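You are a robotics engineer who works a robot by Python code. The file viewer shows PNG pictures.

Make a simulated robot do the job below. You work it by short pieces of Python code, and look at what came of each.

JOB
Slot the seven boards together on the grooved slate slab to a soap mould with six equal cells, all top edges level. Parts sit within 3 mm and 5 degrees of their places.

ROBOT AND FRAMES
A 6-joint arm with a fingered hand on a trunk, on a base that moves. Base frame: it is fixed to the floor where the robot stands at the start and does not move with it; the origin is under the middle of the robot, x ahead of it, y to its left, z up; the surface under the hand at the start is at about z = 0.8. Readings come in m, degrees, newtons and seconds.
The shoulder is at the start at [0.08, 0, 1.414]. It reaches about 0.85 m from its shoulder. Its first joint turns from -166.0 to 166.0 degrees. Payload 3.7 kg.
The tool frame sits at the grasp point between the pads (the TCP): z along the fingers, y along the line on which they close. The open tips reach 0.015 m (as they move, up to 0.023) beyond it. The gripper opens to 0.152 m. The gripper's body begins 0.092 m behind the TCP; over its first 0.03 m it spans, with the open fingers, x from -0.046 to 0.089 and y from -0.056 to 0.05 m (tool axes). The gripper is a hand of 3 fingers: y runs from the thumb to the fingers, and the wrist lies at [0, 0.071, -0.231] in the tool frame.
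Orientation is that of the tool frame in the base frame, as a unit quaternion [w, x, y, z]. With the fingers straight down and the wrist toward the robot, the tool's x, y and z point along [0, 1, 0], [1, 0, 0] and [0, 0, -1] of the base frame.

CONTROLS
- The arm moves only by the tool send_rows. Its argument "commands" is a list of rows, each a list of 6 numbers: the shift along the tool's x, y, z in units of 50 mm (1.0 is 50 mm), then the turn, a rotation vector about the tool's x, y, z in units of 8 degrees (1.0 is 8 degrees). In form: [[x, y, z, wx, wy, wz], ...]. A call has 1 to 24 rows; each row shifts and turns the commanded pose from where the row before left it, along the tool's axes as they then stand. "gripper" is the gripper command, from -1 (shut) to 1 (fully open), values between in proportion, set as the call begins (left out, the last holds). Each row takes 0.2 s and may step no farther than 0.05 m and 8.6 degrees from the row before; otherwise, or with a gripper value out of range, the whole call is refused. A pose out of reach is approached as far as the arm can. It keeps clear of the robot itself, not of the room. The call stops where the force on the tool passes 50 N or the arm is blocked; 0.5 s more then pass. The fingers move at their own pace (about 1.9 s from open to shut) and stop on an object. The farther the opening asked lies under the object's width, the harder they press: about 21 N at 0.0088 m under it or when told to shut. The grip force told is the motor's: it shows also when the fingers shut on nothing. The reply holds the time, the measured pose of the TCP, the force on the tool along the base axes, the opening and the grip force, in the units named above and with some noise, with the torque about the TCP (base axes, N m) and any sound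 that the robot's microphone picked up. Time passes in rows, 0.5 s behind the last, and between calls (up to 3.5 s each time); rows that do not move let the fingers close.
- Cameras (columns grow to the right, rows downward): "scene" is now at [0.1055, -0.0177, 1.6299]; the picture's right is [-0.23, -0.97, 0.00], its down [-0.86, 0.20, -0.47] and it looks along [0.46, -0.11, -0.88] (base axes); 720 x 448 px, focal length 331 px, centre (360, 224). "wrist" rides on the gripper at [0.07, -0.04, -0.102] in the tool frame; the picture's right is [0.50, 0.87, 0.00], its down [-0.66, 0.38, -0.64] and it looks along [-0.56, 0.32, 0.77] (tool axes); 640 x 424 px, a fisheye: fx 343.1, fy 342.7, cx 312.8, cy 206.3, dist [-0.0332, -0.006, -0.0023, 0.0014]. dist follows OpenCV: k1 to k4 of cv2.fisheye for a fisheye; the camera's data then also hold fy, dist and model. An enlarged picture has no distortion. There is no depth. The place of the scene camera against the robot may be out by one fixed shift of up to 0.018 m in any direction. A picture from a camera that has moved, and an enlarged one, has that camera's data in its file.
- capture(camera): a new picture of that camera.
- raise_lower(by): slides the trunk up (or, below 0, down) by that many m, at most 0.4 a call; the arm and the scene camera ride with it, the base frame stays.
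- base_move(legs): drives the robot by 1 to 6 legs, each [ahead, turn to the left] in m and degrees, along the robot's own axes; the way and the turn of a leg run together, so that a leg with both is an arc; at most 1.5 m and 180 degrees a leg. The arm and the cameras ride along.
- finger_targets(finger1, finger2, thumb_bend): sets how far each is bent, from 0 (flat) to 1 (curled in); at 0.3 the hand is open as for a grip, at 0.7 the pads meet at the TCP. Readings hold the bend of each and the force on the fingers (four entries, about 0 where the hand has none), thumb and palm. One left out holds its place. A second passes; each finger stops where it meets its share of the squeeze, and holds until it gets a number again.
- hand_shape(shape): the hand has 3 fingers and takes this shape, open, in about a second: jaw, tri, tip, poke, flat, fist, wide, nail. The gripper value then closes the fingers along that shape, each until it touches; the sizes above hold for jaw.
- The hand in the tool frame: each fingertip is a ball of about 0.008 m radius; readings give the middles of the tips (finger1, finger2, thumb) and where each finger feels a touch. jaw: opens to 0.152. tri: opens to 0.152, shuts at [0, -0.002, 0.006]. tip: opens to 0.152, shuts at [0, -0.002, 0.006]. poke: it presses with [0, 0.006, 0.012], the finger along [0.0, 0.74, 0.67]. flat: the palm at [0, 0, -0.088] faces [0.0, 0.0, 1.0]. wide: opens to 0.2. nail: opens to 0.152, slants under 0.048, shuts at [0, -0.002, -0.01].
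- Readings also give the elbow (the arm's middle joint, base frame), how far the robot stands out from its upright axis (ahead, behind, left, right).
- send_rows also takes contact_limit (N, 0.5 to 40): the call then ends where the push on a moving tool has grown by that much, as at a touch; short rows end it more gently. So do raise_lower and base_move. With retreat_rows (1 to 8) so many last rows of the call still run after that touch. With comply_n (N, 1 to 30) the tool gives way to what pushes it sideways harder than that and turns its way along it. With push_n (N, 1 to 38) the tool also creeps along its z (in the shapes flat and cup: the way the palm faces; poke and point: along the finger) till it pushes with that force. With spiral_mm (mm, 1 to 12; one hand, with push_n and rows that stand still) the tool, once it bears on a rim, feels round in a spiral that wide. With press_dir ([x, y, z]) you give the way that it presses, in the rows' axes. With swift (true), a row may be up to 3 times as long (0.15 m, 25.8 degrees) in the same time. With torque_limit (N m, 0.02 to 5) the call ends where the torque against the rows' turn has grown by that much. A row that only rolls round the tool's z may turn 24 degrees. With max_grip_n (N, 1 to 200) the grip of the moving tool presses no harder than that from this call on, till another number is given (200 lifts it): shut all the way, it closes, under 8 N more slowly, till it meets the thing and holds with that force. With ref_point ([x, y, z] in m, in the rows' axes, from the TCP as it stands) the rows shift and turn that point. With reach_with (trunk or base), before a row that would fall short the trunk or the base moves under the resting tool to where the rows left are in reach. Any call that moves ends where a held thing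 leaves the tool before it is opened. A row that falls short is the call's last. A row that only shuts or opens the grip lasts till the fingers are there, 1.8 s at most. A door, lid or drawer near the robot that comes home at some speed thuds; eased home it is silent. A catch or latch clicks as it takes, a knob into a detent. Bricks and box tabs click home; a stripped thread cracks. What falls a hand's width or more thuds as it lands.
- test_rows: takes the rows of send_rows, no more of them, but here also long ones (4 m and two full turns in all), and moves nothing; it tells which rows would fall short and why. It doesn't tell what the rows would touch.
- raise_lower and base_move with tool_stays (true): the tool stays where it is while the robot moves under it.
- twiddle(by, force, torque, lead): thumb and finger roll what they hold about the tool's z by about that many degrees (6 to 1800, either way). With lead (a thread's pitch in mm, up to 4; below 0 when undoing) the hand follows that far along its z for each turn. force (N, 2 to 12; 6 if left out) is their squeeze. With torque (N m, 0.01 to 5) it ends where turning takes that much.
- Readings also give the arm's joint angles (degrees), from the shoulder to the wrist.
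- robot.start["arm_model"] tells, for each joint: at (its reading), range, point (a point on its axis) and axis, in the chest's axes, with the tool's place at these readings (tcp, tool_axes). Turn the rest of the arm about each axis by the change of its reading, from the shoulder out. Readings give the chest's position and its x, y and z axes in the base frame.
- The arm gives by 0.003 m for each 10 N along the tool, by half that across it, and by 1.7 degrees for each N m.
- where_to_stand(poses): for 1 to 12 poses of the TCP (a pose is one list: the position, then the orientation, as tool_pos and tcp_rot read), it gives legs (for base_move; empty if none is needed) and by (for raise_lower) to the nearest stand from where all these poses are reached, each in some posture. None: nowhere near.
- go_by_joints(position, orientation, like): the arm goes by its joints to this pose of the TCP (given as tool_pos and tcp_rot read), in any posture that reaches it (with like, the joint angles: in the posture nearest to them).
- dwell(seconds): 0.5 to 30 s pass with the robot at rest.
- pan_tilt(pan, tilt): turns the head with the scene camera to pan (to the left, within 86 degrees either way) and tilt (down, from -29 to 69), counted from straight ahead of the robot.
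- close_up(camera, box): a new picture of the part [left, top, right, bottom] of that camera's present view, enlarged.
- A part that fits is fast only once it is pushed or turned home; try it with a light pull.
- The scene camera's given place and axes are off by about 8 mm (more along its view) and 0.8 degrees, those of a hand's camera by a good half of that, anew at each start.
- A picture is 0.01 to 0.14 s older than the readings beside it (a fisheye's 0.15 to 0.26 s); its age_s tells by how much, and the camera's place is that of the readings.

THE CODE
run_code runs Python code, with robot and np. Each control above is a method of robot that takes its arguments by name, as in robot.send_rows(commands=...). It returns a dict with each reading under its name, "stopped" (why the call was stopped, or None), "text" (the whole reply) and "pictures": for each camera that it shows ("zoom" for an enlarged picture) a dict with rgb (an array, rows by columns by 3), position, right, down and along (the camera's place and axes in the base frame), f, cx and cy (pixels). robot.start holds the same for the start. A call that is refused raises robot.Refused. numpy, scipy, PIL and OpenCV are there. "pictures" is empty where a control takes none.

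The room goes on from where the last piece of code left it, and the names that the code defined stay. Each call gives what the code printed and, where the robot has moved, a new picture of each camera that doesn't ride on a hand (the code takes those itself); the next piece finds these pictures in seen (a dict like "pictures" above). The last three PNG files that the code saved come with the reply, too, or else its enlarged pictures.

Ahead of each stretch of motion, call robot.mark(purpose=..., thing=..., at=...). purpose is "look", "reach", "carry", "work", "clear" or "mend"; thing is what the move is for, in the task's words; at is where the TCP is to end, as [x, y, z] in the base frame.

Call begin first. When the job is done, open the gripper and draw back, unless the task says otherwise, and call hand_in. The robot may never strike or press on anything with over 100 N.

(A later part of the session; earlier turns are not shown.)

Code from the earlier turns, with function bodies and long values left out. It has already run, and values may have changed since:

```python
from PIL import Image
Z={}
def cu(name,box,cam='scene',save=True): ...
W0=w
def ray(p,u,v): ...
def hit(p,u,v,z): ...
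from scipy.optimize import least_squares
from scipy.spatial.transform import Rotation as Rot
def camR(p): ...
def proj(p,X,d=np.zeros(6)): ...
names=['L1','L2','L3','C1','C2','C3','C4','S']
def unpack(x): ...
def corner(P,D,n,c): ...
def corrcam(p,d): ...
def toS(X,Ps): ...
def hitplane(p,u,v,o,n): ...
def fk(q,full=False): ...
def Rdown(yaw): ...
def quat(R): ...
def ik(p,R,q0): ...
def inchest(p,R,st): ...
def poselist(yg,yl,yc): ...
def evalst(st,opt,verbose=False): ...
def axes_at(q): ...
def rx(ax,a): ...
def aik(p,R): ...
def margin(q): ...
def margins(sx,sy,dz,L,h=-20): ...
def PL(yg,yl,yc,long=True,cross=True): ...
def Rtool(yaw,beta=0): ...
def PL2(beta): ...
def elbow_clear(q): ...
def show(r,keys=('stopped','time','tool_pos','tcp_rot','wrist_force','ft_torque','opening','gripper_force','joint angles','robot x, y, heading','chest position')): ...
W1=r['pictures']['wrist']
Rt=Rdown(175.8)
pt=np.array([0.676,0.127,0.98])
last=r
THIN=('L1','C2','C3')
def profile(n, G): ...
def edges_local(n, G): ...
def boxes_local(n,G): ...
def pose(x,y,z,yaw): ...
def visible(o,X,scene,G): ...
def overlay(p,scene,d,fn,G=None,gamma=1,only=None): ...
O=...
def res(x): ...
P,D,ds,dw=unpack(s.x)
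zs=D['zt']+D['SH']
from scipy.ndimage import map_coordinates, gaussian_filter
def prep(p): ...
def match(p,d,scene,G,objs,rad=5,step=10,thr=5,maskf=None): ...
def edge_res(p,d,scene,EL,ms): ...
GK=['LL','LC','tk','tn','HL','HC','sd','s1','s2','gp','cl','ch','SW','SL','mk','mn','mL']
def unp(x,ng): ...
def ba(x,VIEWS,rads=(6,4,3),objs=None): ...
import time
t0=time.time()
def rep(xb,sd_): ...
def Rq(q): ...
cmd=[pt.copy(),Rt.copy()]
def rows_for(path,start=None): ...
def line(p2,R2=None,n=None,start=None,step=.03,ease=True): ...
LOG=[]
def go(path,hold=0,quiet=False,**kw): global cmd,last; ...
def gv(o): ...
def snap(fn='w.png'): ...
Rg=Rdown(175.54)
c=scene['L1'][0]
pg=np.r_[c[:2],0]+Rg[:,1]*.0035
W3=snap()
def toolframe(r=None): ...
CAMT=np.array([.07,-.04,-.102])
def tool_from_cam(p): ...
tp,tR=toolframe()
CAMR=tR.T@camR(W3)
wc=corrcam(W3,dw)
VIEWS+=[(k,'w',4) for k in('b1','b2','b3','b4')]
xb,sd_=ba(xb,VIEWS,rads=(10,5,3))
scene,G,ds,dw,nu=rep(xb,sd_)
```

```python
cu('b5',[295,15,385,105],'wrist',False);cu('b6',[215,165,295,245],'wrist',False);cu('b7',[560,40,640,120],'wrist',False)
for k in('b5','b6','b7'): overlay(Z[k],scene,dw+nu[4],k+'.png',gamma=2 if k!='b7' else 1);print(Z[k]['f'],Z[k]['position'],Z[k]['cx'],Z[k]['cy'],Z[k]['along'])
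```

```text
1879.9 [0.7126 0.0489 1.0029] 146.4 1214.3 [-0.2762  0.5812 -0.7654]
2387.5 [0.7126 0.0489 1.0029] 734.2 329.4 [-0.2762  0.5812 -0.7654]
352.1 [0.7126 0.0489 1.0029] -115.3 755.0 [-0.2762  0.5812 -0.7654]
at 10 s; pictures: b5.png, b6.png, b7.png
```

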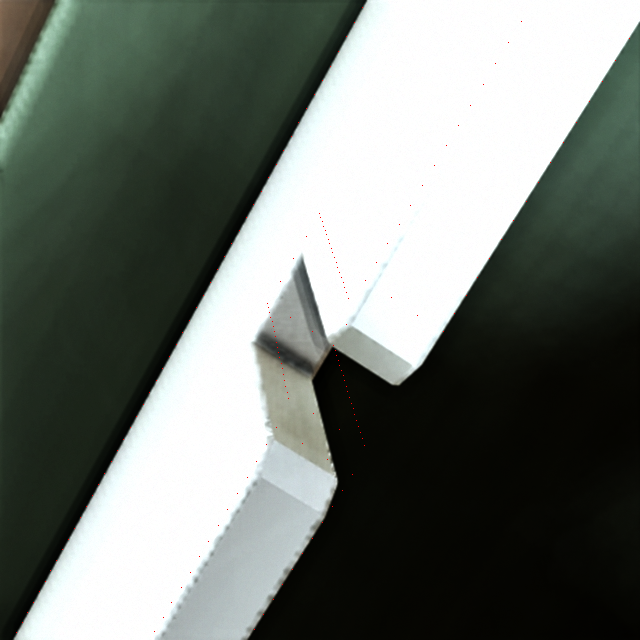

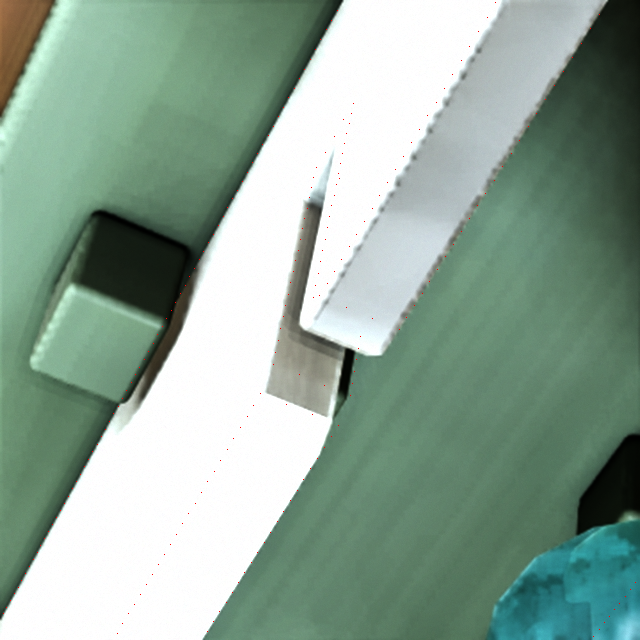

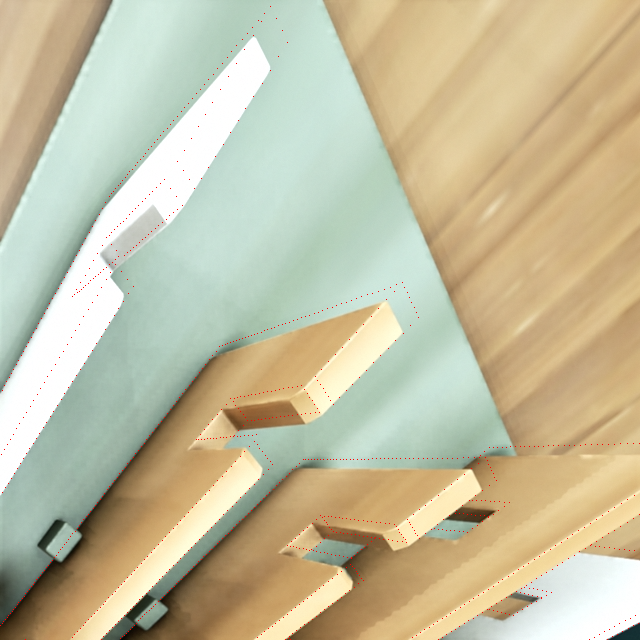

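```python
import inspect
def match(p,d,scene,G,objs,rad=5,step=10,thr=5,maskf=None):
    im=prep(p);o=corrcam(p,d)['position'];out=[];Hh,Ww=im.shape[:2]
    for n in objs:
        t,R=scene[n];E=edges_local(n,G);ei=[];tt=[]
        for i,(a,b) in enumerate(E):
            A_,B_=R@a+t,R@b+t
            dist=min(np.linalg.norm(A_-o),np.linalg.norm(B_-o),np.linalg.norm((A_+B_)/2-o))
            dv=(A_+B_)/2-o;dv/=np.linalg.norm(dv)
            lp=np.linalg.norm(np.cross(B_-A_,dv))/dist*p['f']
            if lp<9: continue
            along=abs(a[1]-b[1])>.012
            m=max(1,min(int(lp/(step*2 if along else step*.45)),24 if along else 10));ei+=[i]*m;tt+=list((np.arange(m)+1)/(m+1))
        if not ei: continue
        ei=np.array(ei);tt=np.array(tt);Xl=E[ei,0]+(E[ei,1]-E[ei,0])*tt[:,None];X=Xl@R.T+t
        dl=(E[ei,1]-E[ei,0]);dl/=np.linalg.norm(dl,axis=1)[:,None]
        ok=((X-o)@np.array(p['along'])>0.01)&visible(o,X,scene,G)
        uv=proj(p,X,d);tg=proj(p,X+1e-4*dl@R.T,d)-uv;tg/=np.linalg.norm(tg,axis=1)[:,None]+1e-12;nr=np.c_[-tg[:,1],tg[:,0]]
        m=rad+3;ok&=(uv[:,0]>m)&(uv[:,0]<Ww-m)&(uv[:,1]>m)&(uv[:,1]<Hh-m)
        if 'tips' in p: ok&=fingerfree(p,o,X)
        if not ok.any(): continue
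        ei,tt,uv,tg,nr=ei[ok],tt[ok],uv[ok],tg[ok],nr[ok]
        ss=np.arange(-rad-1,rad+1.01,.5);prof=0
        for k in(-2,0,2):
            pts=uv[:,None,:]+nr[:,None,:]*ss[None,:,None]+k*tg[:,None,:]-0.5
            prof=prof+np.stack([map_coordinates(im[...,c],[pts[...,1],pts[...,0]],order=1,mode='nearest') for c in range(3)],-1)/3
        g=np.linalg.norm(prof[:,2:]-prof[:,:-2],axis=-1);s2=ss[1:-1]
        j=g.argmax(1);I=np.arange(len(j));good=(j>0)&(j<g.shape[1]-1)&(g[I,j]>thr);j=np.clip(j,1,g.shape[1]-2)
        den=g[I,j-1]-2*g[I,j]+g[I,j+1];off=s2[j]+.5*.5*(g[I,j-1]-g[I,j+1])/np.where(np.abs(den)>1e-6,den,-1)
        if good.any(): out.append(dict(n=n,ei=ei[good],tt=tt[good],uv=(uv+nr*off[:,None])[good],nr=nr[good],w=np.clip(g[I,j][good]/15,.3,1)))
    return out
def fingerfree(p,o,X):
    tp,tR=tool_from_cam(p);ok=np.ones(len(X),bool);d=X-o;Ld=np.linalg.norm(d,axis=1);d=d/Ld[:,None]
    for tip in p['tips']:
        tip=np.array(tip);u=np.r_[tip[:2],0];r=np.linalg.norm(u);u/=r
        kn=u*(0.05+.35*r)+[0,0,-.057];mid=u*(r*.85+.014)+[0,0,-.022];bs=u*.045+[0,0,-.11]
        for a,b in((tip,mid),(mid,kn),(kn,bs)):
            for s_ in np.linspace(0,1,6):
                c=tp+tR@(a+(b-a)*s_)-o;al=d@c
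                ok&=~((np.linalg.norm(c[None]-d*al[:,None],axis=1)<.0125)&(al<Ld+.005))
    return ok
_cu=cu
def cu(name,box,cam='wrist',save=False):
    z=_cu(name,box,cam,save)
    if cam=='wrist': z['tips']=last['fingertips']
    return z
for k in('w1','w2','w3','w4','W1','a1','a2','a3','a4'): Z[k]['tips']=robot.start['fingertips']
for k in('b1','b2','b3','b4','b5','b6','b7'): Z[k]['tips']=last['fingertips']
def cpt(n,c):
    def f(g):
        if n=='S': return np.array([c[1]*g['SW']/2,c[0]*g['SL']/2,-.0205*(1-c[2])])
        T=g['tn'] if n in THIN else g['tk']
        return np.array([c[1]*T/2,c[0]*g['L'+n[0]]/2,c[2]*g['H'+n[0]]])
    return f
MP=[(im,n,cpt(n,c),uv) for im,n,c,uv in O if im!='B' and not(n=='S' and c[2]==0)]
MP+=[(im,n,cpt(n,c),uv) for im,n,c,uv in [('b7','L1',(-1,1,1),(254,37)),('b7','L1',(-1,-1,1),(270,68)),('b7','L2',(-1,1,1),(385,301)),('b7','L2',(-1,-1,1),(403,331)),('b7','L2',(-1,1,0),(214,357)),('b7','L3',(-1,1,1),(470,469)),('b7','L3',(-1,-1,1),(481,487)),('b7','L3',(-1,1,0),(298,467)),('b1','L1',(1,1,1),(107,552)),('b1','L1',(1,-1,1),(137,559)),('a4','L2',(-1,1,1),(302,30)),('a4','L3',(-1,1,1),(418,179))]]
def spt(side,sg,h,ch): return lambda g:np.array([side*g['tn']/2,-g['s1']+sg*((g['tn']+g['cl'])/2+ch*g['ch']),g['HL']-(g['sd'] if h==0 else (0 if ch else g['ch']))])
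MP+=[('b5','L1',spt(*a),uv) for a,uv in [((1,1,0,0),(256,343)),((1,-1,0,0),(302,255)),((1,1,1,0),(273,438)),((1,1,1,1),(259,479)),((-1,1,1,1),(323,514)),((1,-1,1,1),(353,326)),((-1,-1,1,1),(415,367))]]
VIEWS+=[(k,'w',4) for k in('b5','b6','b7')]
def ba(x,VIEWS,rads=(6,4,3),wm=.3):
    ng=max(v[2] for v in VIEWS)+1;VI={v[0]:v for v in VIEWS}
    if len(x)<26+len(GK)+12+6*ng: x=np.r_[x,np.zeros(26+len(GK)+12+6*ng-len(x))]
    for rad in rads:
        sc,g,ds,dw,nu=unp(x,ng)
        MS=[match(Z[v[0]],(ds if v[1]=='s' else dw)+nu[v[2]],sc,g,v[3] if len(v)>3 else names,rad=rad if Z[v[0]]['f']>500 else min(rad,3),step=14) if rad else [] for v in VIEWS]
        x00=x.copy()
        def f(x):
            sc,g,ds,dw,nu=unp(x,ng);EL={n:edges_local(n,g) for n in names}
            r=[edge_res(Z[v[0]],(ds if v[1]=='s' else dw)+nu[v[2]],sc,EL,ms) for v,ms in zip(VIEWS,MS)]
            r=np.concatenate(r);r=np.sign(r)*np.sqrt(np.log1p((r/1.0)**2))*.5
            rm=[]
            for im in set(m[0] for m in MP):
                if im not in VI: continue
                v=VI[im];mm=[m for m in MP if m[0]==im]
                X=np.array([sc[n][1]@fn(g)+sc[n][0] for _,n,fn,_ in mm])
                rm.append(((proj(Z[im],X,(ds if v[1]=='s' else dw)+nu[v[2]])-np.array([m[3] for m in mm]))*wm).ravel())
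            return np.r_[r,np.concatenate(rm),ds[:3]/.010,ds[3:]/np.radians(.6),dw[:3]/.004,dw[3:]/np.radians(.4),(nu[:,:3]/.0007).ravel(),(nu[:,3:]/np.radians(.1)).ravel(),(x-x00)[26:26+len(GK)]/(.01 if rad else .0005)]
        s=least_squares(f,x,x_scale='jac',max_nfev=10);x=s.x
        print(rad,len(s.fun),np.sqrt(np.mean(s.fun**2)))
    return x,np.sqrt(np.diag(np.linalg.pinv(s.jac.T@s.jac)))
xb,sd_=ba(xb,VIEWS,rads=(0,6,3));scene,G,ds,dw,nu=rep(xb,sd_)
for k in('b5','b7'): overlay(Z[k],scene,dw+nu[4],k+'.png',gamma=2 if k!='b7' else 1)
```

```text
0 251 0.4590301925815014
6 4897 0.39706640557319406
3 5022 0.31069659870874455
{'L1': [0.6824, 0.1214, -4.5375], 'L2': [0.6226, 0.1261, -4.5012], 'L3': [0.5627, 0.1308, -4.491], 'C1': [0.4946, 0.0308, -4.4824], 'C2': [0.4348, 0.0355, -4.3842], 'C3': [0.5111, 0.2403, -4.5212], 'C4': [0.4514, 0.245, -4.445], 'S': [0.5552, -0.3628, 9.0846]} [0.8182 0.8326] [0.0039 0.0039]
{'LL': 303.75, 'LC': 171.84, 'tk': 9.7, 'tn': 5.61, 'HL': 55.7, 'HC': 49.73, 'sd': 25.57, 's1': 42.02, 's2': 128.09, 'gp': 62.01, 'cl': 1.26, 'ch': 1.95, 'SW': 199.96, 'SL': 350.58, 'mk': 14.62, 'mn': 10.73, 'mL': 309.43}
[ 0.0011  0.0012 -0.0077  0.0021 -0.0058  0.0093] [0.003  0.003  0.0039 0.0071 0.0057 0.0071] [0.0009 0.0025 0.0029 0.0011 0.0028 0.0032]
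[[ 0.      0.     -0.      0.0001 -0.0002  0.0003]
 [ 0.0002  0.0007 -0.0002  0.0019  0.0013 -0.0004]
 [-0.0001 -0.0002 -0.0003  0.0009 -0.0004 -0.0002]
 [-0.0004  0.0005  0.0011 -0.0044 -0.0041  0.0034]
 [ 0.0004 -0.0009 -0.0005  0.0021  0.0036 -0.0023]]
at 10 s; pictures: b5.png, b7.png
```

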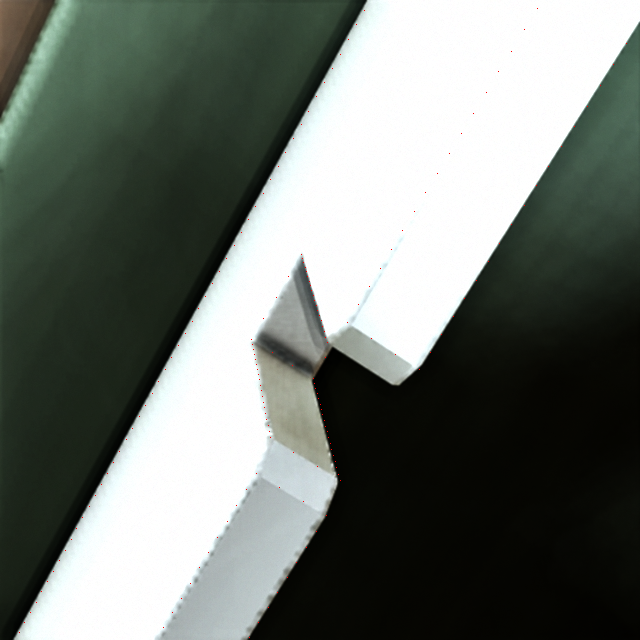

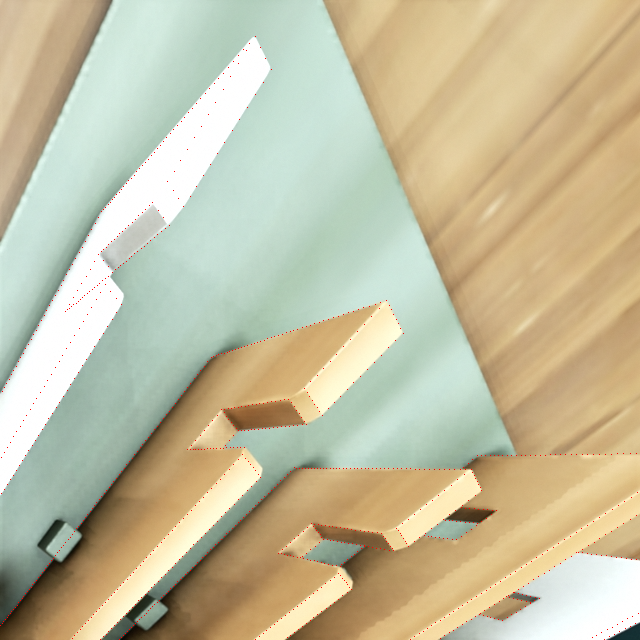

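```python
c=scene['L1'][0];Rg=Rdown(175.5);pg=np.r_[c[:2],0]+Rg[:,1]*.004
r=go(line([pg[0],pg[1],0.859],Rg,n=4),gripper=gv(.03))
print(r['finger forces'],r['bend'])
r=go([],hold=5,gripper=-1)
print(r['text'])
W4=snap()
```

```text
stop: None | t 11.1 pos [0.6766 0.1212 0.8588] err mm [-1.8 -0.5 -0.2] deg [-0.01 -0.16  0.04] F [0.3, -0.2, 1.0] T [0.02, 0.01, -0.02] open 0.0289 grip 0.2
   tips [[0.0185, 0.0114, 0.0059], [-0.019, 0.0113, 0.0061], [0.0006, -0.023, 0.0058]] q [-26.8, -2.3, 0.0, 90.4, -24.1, -54.8, -140.6] chest [0.2754, 0.0003, 1.4756]
    ["joints allow a turn about the tool's z of: [120.0, -20.0]"]
[0.0, 0.0, 0.0, 0.0, 0.1, 0.0] [0.63, 0.63, 0.62]
stop: None | t 12.9 pos [0.6765 0.121  0.8588] err mm [-1.9 -0.7 -0.2] deg [-0.01 -0.16  0.04] F [0.4, 0.1, -0.1] T [0.0, 0.02, 0.02] open 0.0081 grip 20.7
   tips [[0.0061, 0.0029, 0.0055], [-0.0065, 0.0034, 0.0039], [-0.0001, -0.014, 0.0045]] q [-26.8, -2.3, 0.0, 90.4, -24.1, -54.8, -140.6] chest [0.2754, 0.0003, 1.4756]
    ['mean force: [0.02, 0.04, 0.08]', 'touch: [-, -, [-0.0004, -0.0075, 0.0051]]', "joints allow a turn about the tool's z of: [120.0, -20.0]"]
time: 12.9
tool_pos: [0.6765, 0.121, 0.8588]
tcp_rot: [0.001, -0.679, 0.734, -0.001]
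wrist_force: [0.4, 0.1, -0.1]
mean force: [0.02, 0.04, 0.08]
ft_torque: [0.0, 0.02, 0.02]
opening: 0.0081
gripper_force: 20.7
shape: jaw
bend: [0.71, 0.71, 0.66]
finger forces: [0.0, 0.0, 0.0, 0.1, 19.5, 0.0]
fingertips: [[0.0061, 0.0029, 0.0055], [-0.0065, 0.0034, 0.0039], [-0.0001, -0.014, 0.0045]]
touch: [-, -, [-0.0004, -0.0075, 0.0051]]
joint angles: [-26.8, -2.3, 0.0, 90.4, -24.1, -54.8, -140.6]
elbow: [0.3741, 0.0101, 1.1343]
joints allow a turn about the tool's z of: [120.0, -20.0]
trunk travel left (down, up): [-0.835, 0.005]
robot x, y, heading: [0.2747, -0.0045, 0.2]
stands out: [0.464, 0.268, 0.304, 0.304]
chest position: [0.2754, 0.0003, 1.4756]
chest axes: [[1.0, -0.0001, -0.0001], [0.0001, 1.0, -0.0001], [0.0001, 0.0001, 1.0]]
head pan, tilt: [-13.3, 62.1]
at 13 s; pictures: scene, w.png
```

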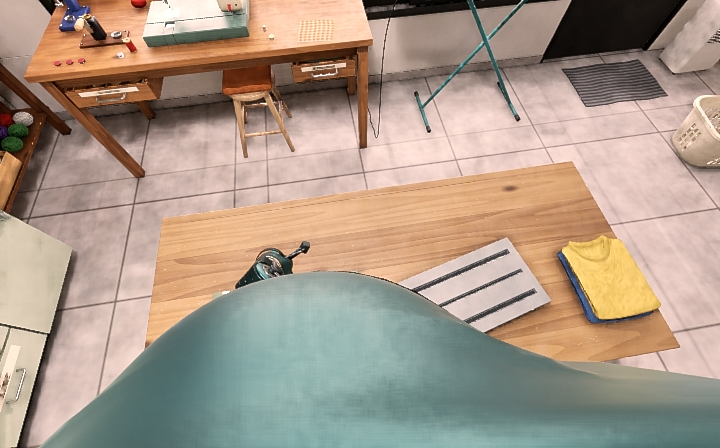

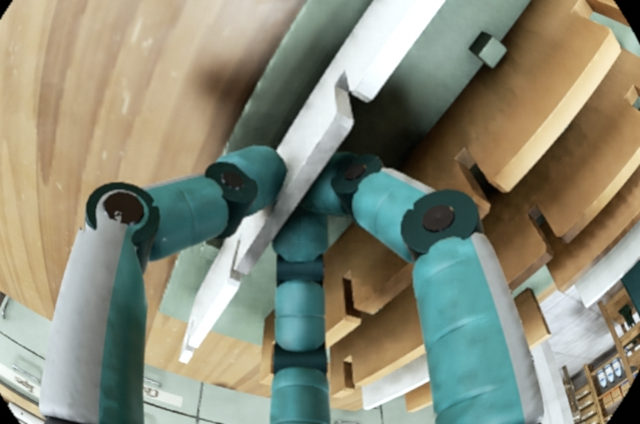

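```python
cu('c1',[160,220,290,375]);cu('c2',[270,0,450,170]);cu('c3',[560,40,640,120])
cmd=[np.array(last['tool_pos']),Rg]
a=np.radians(9.08);ex=np.array([np.cos(a),np.sin(a)]);ey=np.array([-np.sin(a),np.cos(a)])
robot.mark(purpose='carry',thing='thin long board',at=[0.56,-0.362,0.868])
r=go(line(cmd[0]+[0,0,0.074],n=6))
print(r['finger forces'],r.get('touch'))
W5=snap();cu('d1',[160,220,290,375]);cu('d2',[270,0,450,170]);cu('d3',[560,40,640,120],save=True)
```

```text
stop: None | t 14.5 pos [0.6781 0.1223 0.9327] err mm [ 1.6  1.3 -0.1] deg [-0.01 -0.32  0.04] F [-1.2, 0.6, -0.7] T [0.01, -0.02, 0.02] open 0.008 grip 21.0
   tips [[0.0047, 0.0023, 0.0046], [-0.0065, 0.0034, 0.0039], [-0.0001, -0.014, 0.0045]] q [-26.9, -2.6, 0.0, 106.8, -20.9, -69.6, -147.5] chest [0.2754, 0.0003, 1.4756]
    ['touch: [-, -, [0.0004, -0.0085, 0.0057]]', "joints allow a turn about the tool's z of: [80.0, -20.0]"]
[0.0, 0.0, 0.1, 0.0, 19.6, 0.0] [None, None, [0.0004, -0.0085, 0.0057]]
at 14 s; pictures: scene, w.png, d3.png
```

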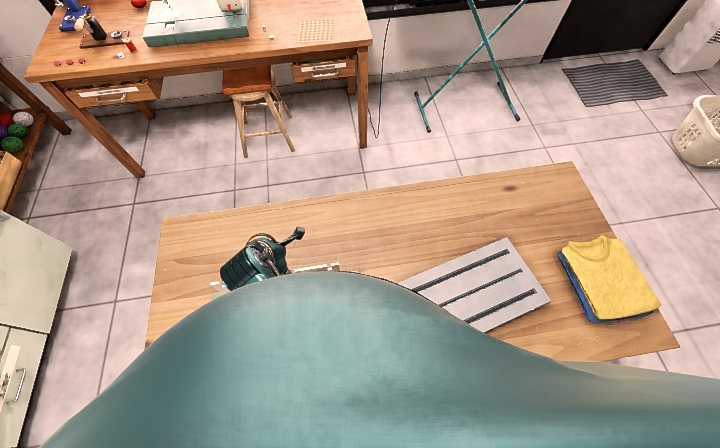

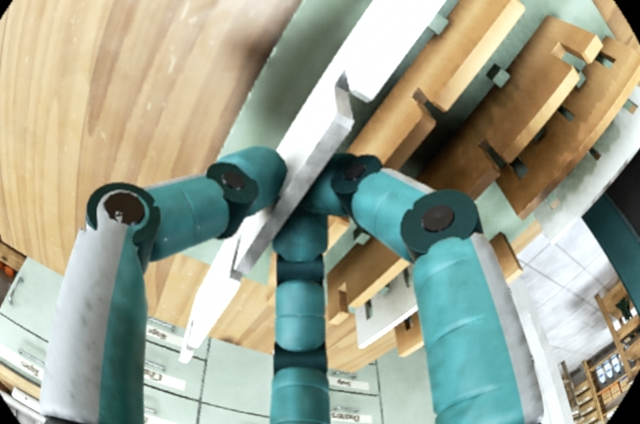

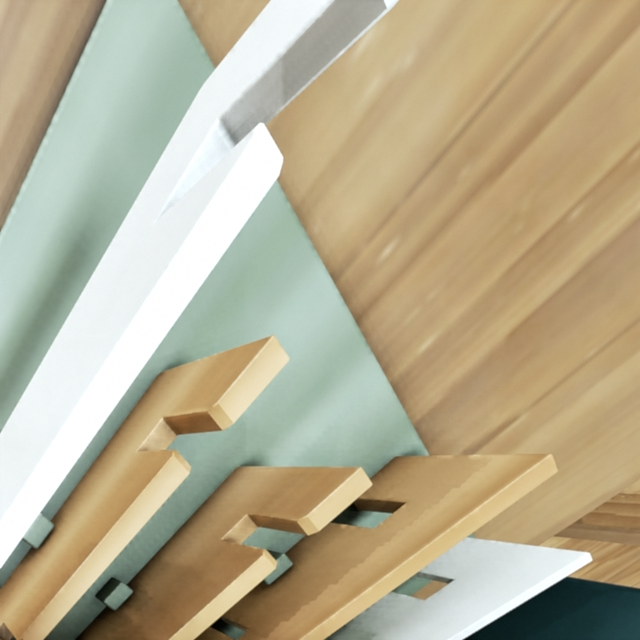

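```python
CAMR=np.array([[.5,.866,0],[-.6634,.383,-.6428],[-.5567,.3214,.766]]).T
U_,_,V_=np.linalg.svd(CAMR);CAMR=U_@V_
def perturb(T,v,piv=np.zeros(3)):
    t,R=T;R2=R@Rot.from_rotvec(v[3:]).as_matrix();return (t+R@v[:3]+R@piv-R2@piv,R2)
def fitobj(views,sc,objs,d=None,rads=(12,6,3),prior=(.003,.003,.003,.03,.03,.03),piv=np.zeros(3),man=[],verbose=True):
    # one rigid correction (in the frame of objs[0]) for all objs
    d=dw if d is None else d;v=np.zeros(6);T0=sc[objs[0]]
    def moved(v):
        t,R=perturb(T0,v,piv);dR=R@T0[1].T;s2=dict(sc)
        for n in objs: s2[n]=(t+dR@(sc[n][0]-T0[0]),dR@sc[n][1])
        return s2
    EL={n:edges_local(n,G) for n in objs}
    for rad in rads:
        s2=moved(v);MS=[match(Z[k],d,s2,G,objs,rad=rad,step=12) if rad else [] for k in views]
        def f(v):
            s2=moved(v);r=np.concatenate([edge_res(Z[k],d,s2,EL,ms) for k,ms in zip(views,MS)])
            c=max(1,rad/3)
            rm=[(proj(Z[k],s2[n][1]@np.array(X)+s2[n][0],d)[0]-uv)*.5 for k,n,X,uv in man]
            return np.r_[np.sign(r)*np.sqrt(np.log1p((r/c)**2))*.5,v/np.array(prior),np.ravel(rm)]
        s=least_squares(f,v,x_scale=[.001]*3+[.01]*3);v=s.x
    sd=np.sqrt(np.diag(np.linalg.inv(s.jac.T@s.jac)))
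    if verbose: print(objs,'n',len(s.fun),'rms %.2f'%np.sqrt(np.mean(s.fun**2)),'d mm',(v[:3]*1000).round(1),'deg',np.degrees(v[3:]).round(2),'sd',(sd[:3]*1000).round(2),np.degrees(sd[3:]).round(2))
    return moved(v)
def rel(A,B): return (A[1].T@(B[0]-A[0]),A[1].T@B[1])
def comp(A,B): return (A[0]+A[1]@B[0],A[1]@B[1])
def inv(A): return (-A[1].T@A[0],A[1].T)
def desc(T): return (T[0].round(4).tolist(),Rot.from_matrix(T[1]).as_euler('xyz',degrees=True).round(2).tolist())
PIV=np.array([0,0,.035])
s1_=fitobj(['c1','c2','c3'],scene,['L1'],piv=PIV)
H=rel(tool_from_cam(Z['c1']),s1_['L1']);print('in hand at grasp',desc(H))
s2_=dict(scene);s2_['L1']=comp(tool_from_cam(Z['d1']),H)
s2_=fitobj(['d1','d2','d3'],s2_,['L1'],piv=PIV)
H=rel(tool_from_cam(Z['d1']),s2_['L1']);print('in hand lifted',desc(H))
print(desc(tool_from_cam(Z['d1'])),desc(toolframe()))
s3_=fitobj(['d2','d3'],s2_,['L2','L3','C1','C2'])
a_=np.hstack([overlay(Z[k],s2_,dw,None,only=['L1']) for k in('d1','d2')]);Image.fromarray(a_).save('o.png')
```

```text
['L1'] n 262 rms 0.37 d mm [1.2 0.6 0.1] deg [-0.29  1.56  0.14] sd [0.04 0.05 0.08] [0.04 0.09 0.02]
in hand at grasp ([-0.0006, -0.0048, 0.0402], [179.7, -1.73, -89.96])
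['L1'] n 274 rms 0.39 d mm [ 0.1  0.  -0. ] deg [-0.04 -0.24 -0.03] sd [0.04 0.05 0.09] [0.04 0.09 0.02]
in hand lifted ([-0.0006, -0.005, 0.0402], [179.66, -1.49, -89.93])
([0.6775, 0.1234, 0.9321], [-179.83, 0.03, -94.39]) ([0.6781, 0.1223, 0.9327], [-179.68, 0.01, -94.46])
['L2', 'L3', 'C1', 'C2'] n 200 rms 0.34 d mm [-0.4  2.8  1.1] deg [ 0.08  0.04 -0.11] sd [0.31 0.26 0.55] [0.17 0.15 0.06]
at 14 s; pictures: o.png
```

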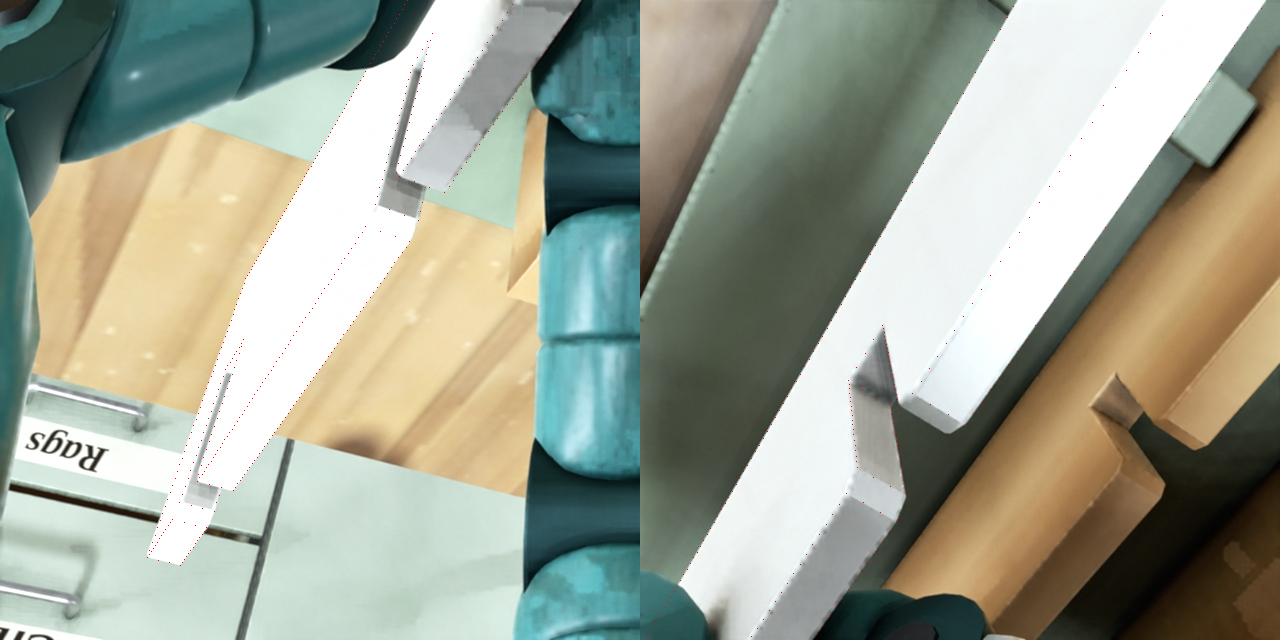

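```python
def stand():
    c=last['chest position'];ax=np.array(last['chest axes']);return (c[0],c[1],np.degrees(np.arctan2(ax[0][1],ax[0][0])),c[2]-1.416)
def yaw_of(R): return np.degrees(np.arctan2(R[1,1],R[0,1]))
def easing(n,k=.35):
    t=np.arange(1,n+1)/n
    v=np.minimum(1,np.minimum(np.arange(n)+1,n-np.arange(n))/3.);return np.cumsum(v)/v.sum()
def arc(p2,R2,dyaw,n,zf,bulge=0,start=None,yp=1.0):
    p1,R1=start or cmd;st=stand();S0=np.array([st[0]+.08*np.cos(np.radians(st[2])),st[1]+.08*np.sin(np.radians(st[2]))])
    y1=yaw_of(R1);y2=y1+dyaw+((yaw_of(R2)-y1-dyaw+180)%360-180)
    t1=Rot.from_matrix(Rdown(y1).T@R1).as_rotvec();t2=Rot.from_matrix(Rdown(y2).T@R2).as_rotvec()
    path=[]
    for t in easing(n):
        R=Rdown(y1+(y2-y1)*t**yp)@Rot.from_rotvec(t1+(t2-t1)*t).as_matrix()
        xy=p1[:2]+(np.array(p2[:2])-p1[:2])*t;u=xy-S0;xy=xy+u/np.linalg.norm(u)*bulge*np.sin(np.pi*t)
        path.append((np.r_[xy,zf(t)],R))
    return path
def smooth(t,a,b): x=np.clip((t-a)/(b-a),0,1);return x*x*(3-2*x)
def check(path,verbose=True,start=None):
    st=stand();ms=[]
    for p,R in path:
        q=aik(*inchest(p,R,st));ms.append((margin(q),elbow_clear(q) if q is not None else 0))
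        if verbose: print(p.round(3),round(yaw_of(R)),None if q is None else q.round(0),np.round(ms[-1],2))
    rows=np.array(rows_for(path,start));print('min',np.min(ms,0),'max step',np.linalg.norm(rows[:,:3],axis=1).max()*50,np.linalg.norm(rows[:,3:],axis=1).max()*8)
def target_tool(B,H): return comp(B,inv(H))
def groove_pose(S,k,dz,flip):
    T=comp(S,(np.array([k*.062,0,dz]),Rot.from_euler('z',180*flip,degrees=True).as_matrix()));return T
Tt=target_tool(groove_pose(scene['S'],0,0.016,1),H);print(desc(Tt),yaw_of(Tt[1]))
cmd=[np.array(last['tool_pos']),Rg]
z1=cmd[0][2]
path=arc(Tt[0],Tt[1],-166,24,lambda t:z1+(Tt[0][2]-z1)*smooth(t,.6,1),bulge=.04)
check(path)
print(robot.test_rows(commands=rows_for(path))['text'])
```

```text
([0.561, -0.361, 0.8887], [-178.51, 0.34, 99.15]) 9.143130542080272
[0.678 0.116 0.933] 173 [ -26.   -3.    0.  107.  -22.  -70. -146.] [26.26  0.16]
[0.678 0.102 0.933] 168 [ -25.   -3.    0.  107.  -24.  -72. -142.] [29.65  0.16]
[0.678 0.081 0.933] 160 [ -22.   -3.    0.  108.  -27.  -74. -138.] [34.35  0.15]
[0.678 0.059 0.933] 153 [ -19.   -4.    0.  108.  -29.  -76. -133.] [38.62  0.15]
[0.678 0.037 0.933] 145 [ -16.   -4.    0.  108.  -31.  -78. -130.] [36.95  0.15]
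[0.678 0.014 0.933] 138 [ -13.   -4.    0.  108.  -33.  -80. -126.] [34.91  0.15]
[ 0.676 -0.011  0.933] 130 [  -9.   -3.    0.  107.  -34.  -82. -123.] [32.94  0.16]
[ 0.674 -0.035  0.933] 123 [  -5.   -3.    0.  107.  -35.  -84. -120.] [31.04  0.16]
[ 0.671 -0.06   0.933] 115 [  -1.   -2.    0.  106.  -37.  -86. -117.] [29.2   0.16]
[ 0.667 -0.086  0.933] 107 [   3.   -1.    0.  105.  -38.  -88. -115.] [27.4   0.17]
[ 0.662 -0.111  0.933] 100 [   8.   -0.    0.  104.  -38.  -89. -112.] [25.62  0.17]
[ 0.656 -0.136  0.933] 92 [  12.    1.    0.  103.  -39.  -91. -109.] [23.84  0.18]
[ 0.649 -0.16   0.933] 85 [  16.    2.    0.  101.  -40.  -93. -107.] [22.04  0.19]
[ 0.641 -0.184  0.933] 77 [  20.    4.    0.   99.  -41.  -95. -104.] [20.2   0.19]
[ 0.633 -0.207  0.932] 70 [  24.    6.    0.   97.  -41.  -97. -101.] [18.49  0.2 ]
[ 0.624 -0.229  0.928] 62 [ 28.   8.   0.  93. -41. -98. -97.] [17.17  0.21]
[ 0.615 -0.25   0.922] 55 [ 32.  10.   0.  89. -42. -99. -93.] [16.14  0.22]
[ 0.605 -0.27   0.915] 47 [  36.   12.    0.   85.  -41. -100.  -89.] [15.32  0.23]
[ 0.596 -0.29   0.908] 39 [  39.   15.    0.   79.  -41. -100.  -84.] [14.66  0.23]
[ 0.587 -0.308  0.901] 32 [  42.   18.    0.   73.  -40. -101.  -78.] [14.11  0.24]
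[ 0.578 -0.326  0.894] 24 [  45.   21.    0.   67.  -39. -101.  -73.] [13.67  0.25]
[ 0.569 -0.344  0.89 ] 17 [  48.   24.    0.   60.  -38. -102.  -67.] [13.35  0.26]
[ 0.564 -0.355  0.889] 12 [  50.   27.    0.   55.  -37. -102.  -63.] [13.2   0.27]
[ 0.561 -0.361  0.889] 9 [  51.   29.    0.   53.  -36. -102.  -61.] [13.16  0.27]
min [13.158   0.1521] max step 25.77620772870165 7.561793857521824
every row is in reach
fingertips at the last pose, as now bent (base frame): [[0.563, -0.356, 0.884], [0.565, -0.367, 0.885], [0.547, -0.364, 0.884]]
at 14 s; pictures: scene
```

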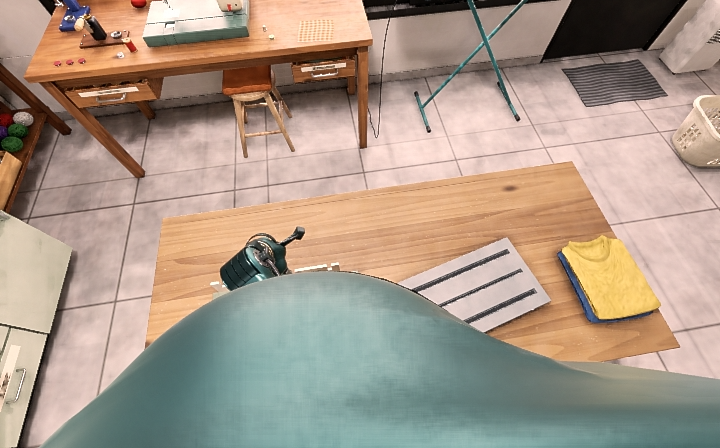

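```python
r=go(path,hold=0)
W6=snap();cu('e1',[130,200,310,380]);cu('e2',[200,0,450,170]);cu('e3',[400,0,600,160]);cu('e4',[320,210,480,370])
```

```text
stop: None | t 19.5 pos [ 0.5617 -0.3622  0.8885] err mm [ 0.7 -1.2 -0.2] deg [-0.02 -0.01  0.1 ] F [-0.1, 0.0, -0.7] T [0.0, 0.01, -0.01] open 0.008 grip 20.6
   tips [[0.0047, 0.0023, 0.0046], [-0.0065, 0.0034, 0.0039], [-0.0001, -0.014, 0.0045]] q [51.0, 28.7, 0.0, 52.3, -36.2, -101.7, -61.1] chest [0.2754, -0.0002, 1.4756]
    ['touch: [-, -, [0.0005, -0.008, 0.0054]]', "joints allow a turn about the tool's z of: [240.0, -100.0]"]
at 20 s; pictures: scene, w.png
```

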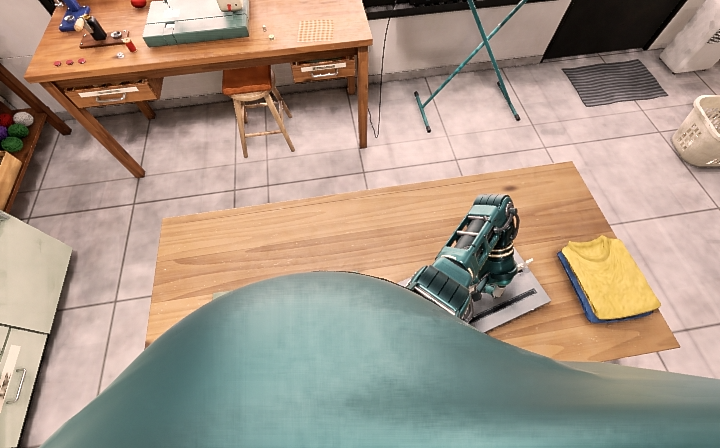

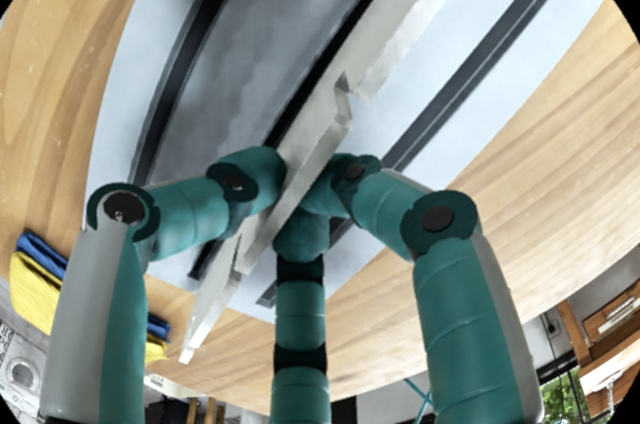

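```python
cu('e5',[500,0,640,100]);cu('e6',[90,0,250,160])
sc=dict(scene);sc['L1']=comp(tool_from_cam(Z['e1']),H)
def sheet(keys,sc,only=None,fn='o.png',gamma=1,d=None):
    ims=[overlay(Z[k],sc,dw if d is None else d,None,only=only,gamma=gamma) for k in keys]
    rows=[np.hstack(ims[i:i+2]+[np.zeros_like(ims[0])]*(2-len(ims[i:i+2]))) for i in range(0,len(ims),2)]
    Image.fromarray(np.vstack(rows)).save(fn)
sheet(['e1','e2','e5','e4'],sc,['L1','S'])
```

```text
at 20 s; pictures: o.png
```

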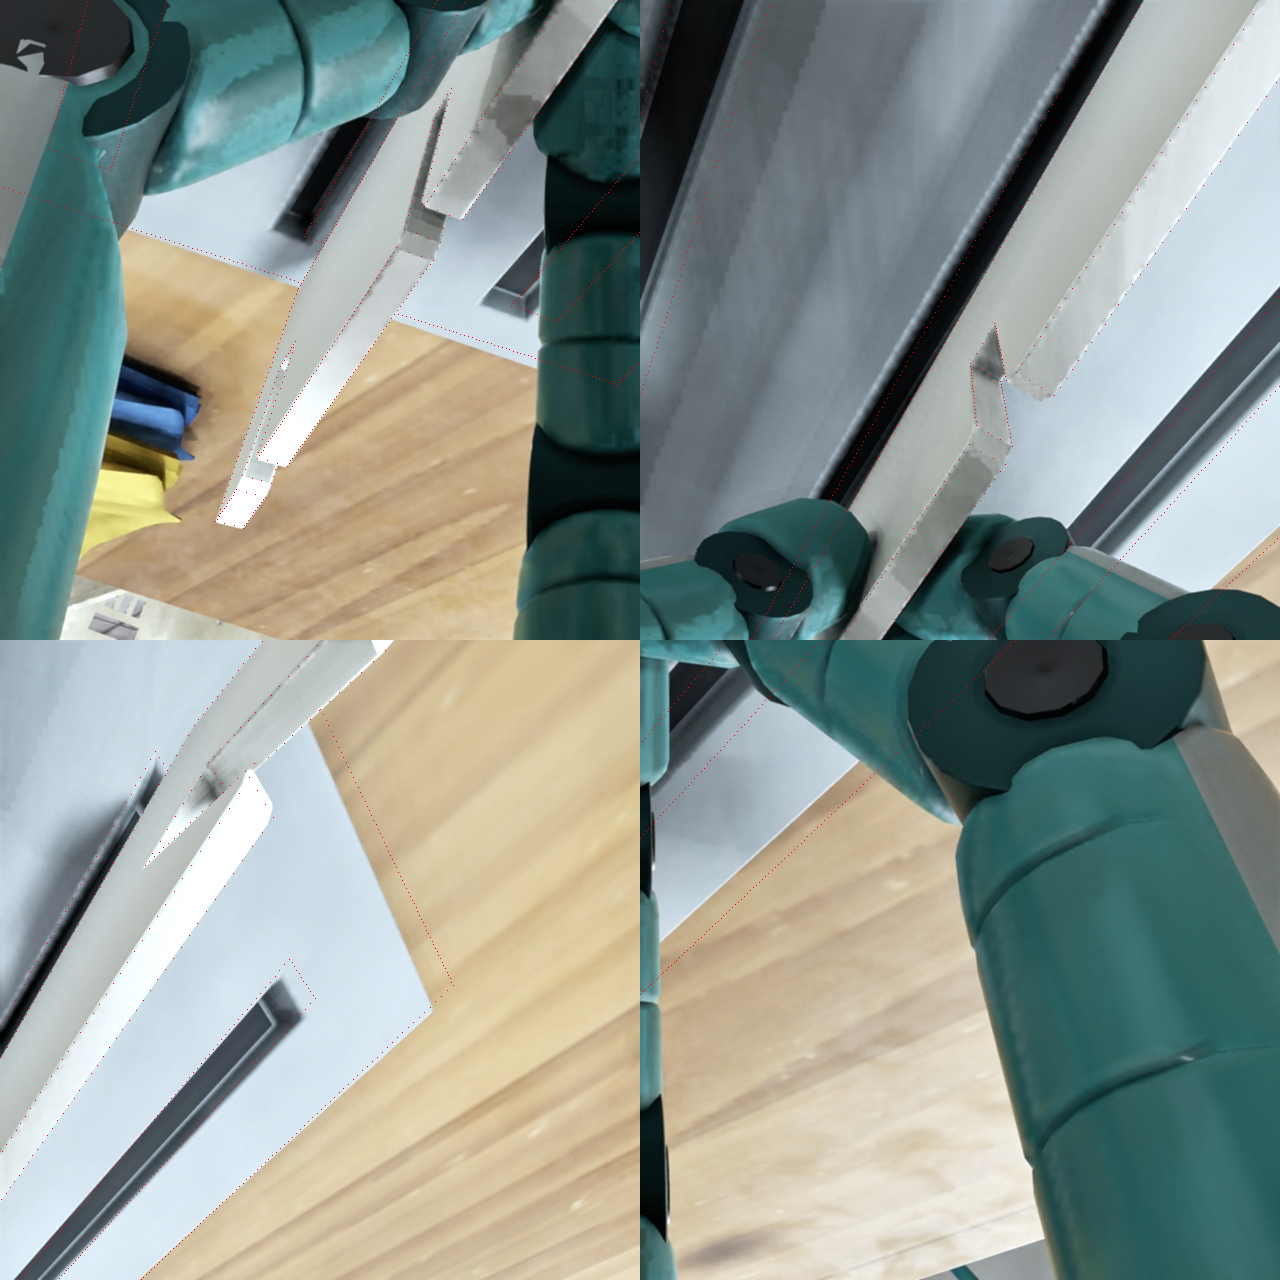

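```python
man=[('e5','S',(.1,.1753,0),(433,370)),('e5','S',(.0547,.1547,0),(280,337)),('e5','S',(.0693,.1547,0),(304,375)),('e1','S',(.0547,-.1547,0),(481,301)),('e1','S',(.0693,-.1547,0),(527,318)),('e1','S',(-.0054,-.1547,0),(271,229))]
V=['e1','e2','e3','e4','e5','e6']
sc=fitobj(V,sc,['S'],rads=(0,6,3),man=man,prior=(.01,.01,.01,.01,.01,.02))
sc=fitobj(V,sc,['S'],rads=(4,3),prior=(.01,.01,.01,.01,.01,.02))
sc=fitobj(V,sc,['L1'],rads=(5,3),piv=PIV)
print('slab',desc(sc['S']),'board in slab',desc(rel(sc['S'],sc['L1'])))
H=rel(tool_from_cam(Z['e1']),sc['L1']);print(desc(H),desc(tool_from_cam(Z['e1'])))
sheet(['e1','e2','e5','e6'],sc,['L1','S'])
```

```text
['S'] n 166 rms 0.37 d mm [-3.8 -1.5  0.5] deg [ 0.02  0.11 -1.77] sd [0.09 0.23 0.13] [0.09 0.13 0.06]
['S'] n 150 rms 0.26 d mm [-0.1  0.  -0.1] deg [-0.04 -0.13 -0.05] sd [0.09 0.24 0.13] [0.09 0.13 0.07]
['L1'] n 303 rms 0.34 d mm [ 0.   0.3 -0.1] deg [ 0.1   0.09 -0.01] sd [0.04 0.1  0.11] [0.06 0.1  0.02]
slab ([0.5517, -0.3649, 0.8331], [-0.02, -0.02, 7.26]) board in slab ([0.0035, 0.0002, 0.0163], [0.1, 0.15, -178.03])
([-0.001, -0.005, 0.0404], [179.76, -1.58, -89.92]) ([0.5608, -0.362, 0.8896], [-178.59, 0.36, 99.32])
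at 20 s; pictures: o.png
```

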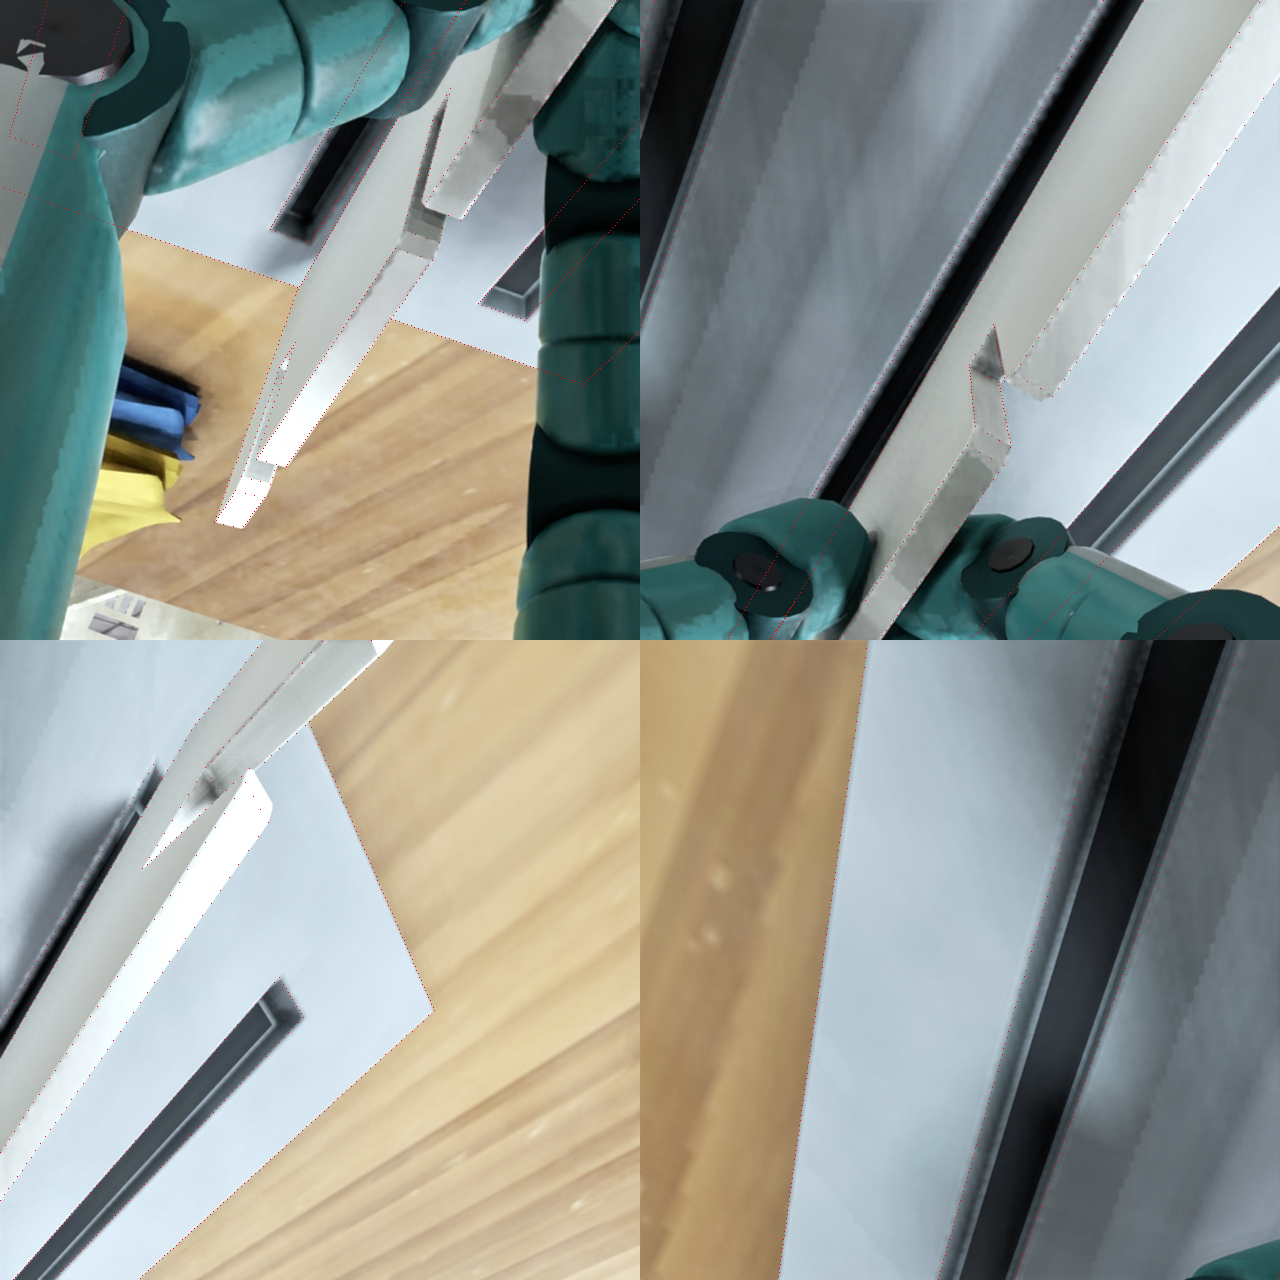

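```python
last=robot.dwell(seconds=0.5);show(last)
BOX=dict(e1=[130,200,310,380],e2=[200,0,450,170],e3=[400,0,600,160],e5=[500,0,640,100],e6=[90,0,250,160])
def shoot(pre,BOX=BOX):
    V=[]
    for k,b in BOX.items(): cu(pre+k,b);V.append(pre+k)
    return V
V=shoot('f')
print(np.abs(Z['fe2']['rgb'].astype(float)-Z['e2']['rgb']).mean(),desc(tool_from_cam(Z[V[0]])))
sc['L1']=comp(tool_from_cam(Z[V[0]]),H)
sheet([V[0],V[3]],sc,['L1','S'])
```

```text
{'stopped': None, 'time': 20.0, 'tool_pos': [0.5618, -0.362, 0.8884], 'tcp_rot': [-0.007, 0.646, 0.763, -0.012], 'wrist_force': [-1.2, 1.0, -1.5], 'ft_torque': [-0.01, 0.02, -0.01], 'opening': 0.008, 'gripper_force': 20.4, 'joint angles': [51.0, 28.7, 0.0, 52.3, -36.2, -101.7, -61.1], 'robot x, y, heading': [0.2747, -0.0045, 0.2], 'chest position': [0.2754, -0.0002, 1.4756]}
7.195054524739583 ([0.561, -0.3618, 0.8896], [-178.6, 0.33, 99.38])
at 20 s; pictures: scene, o.png
```

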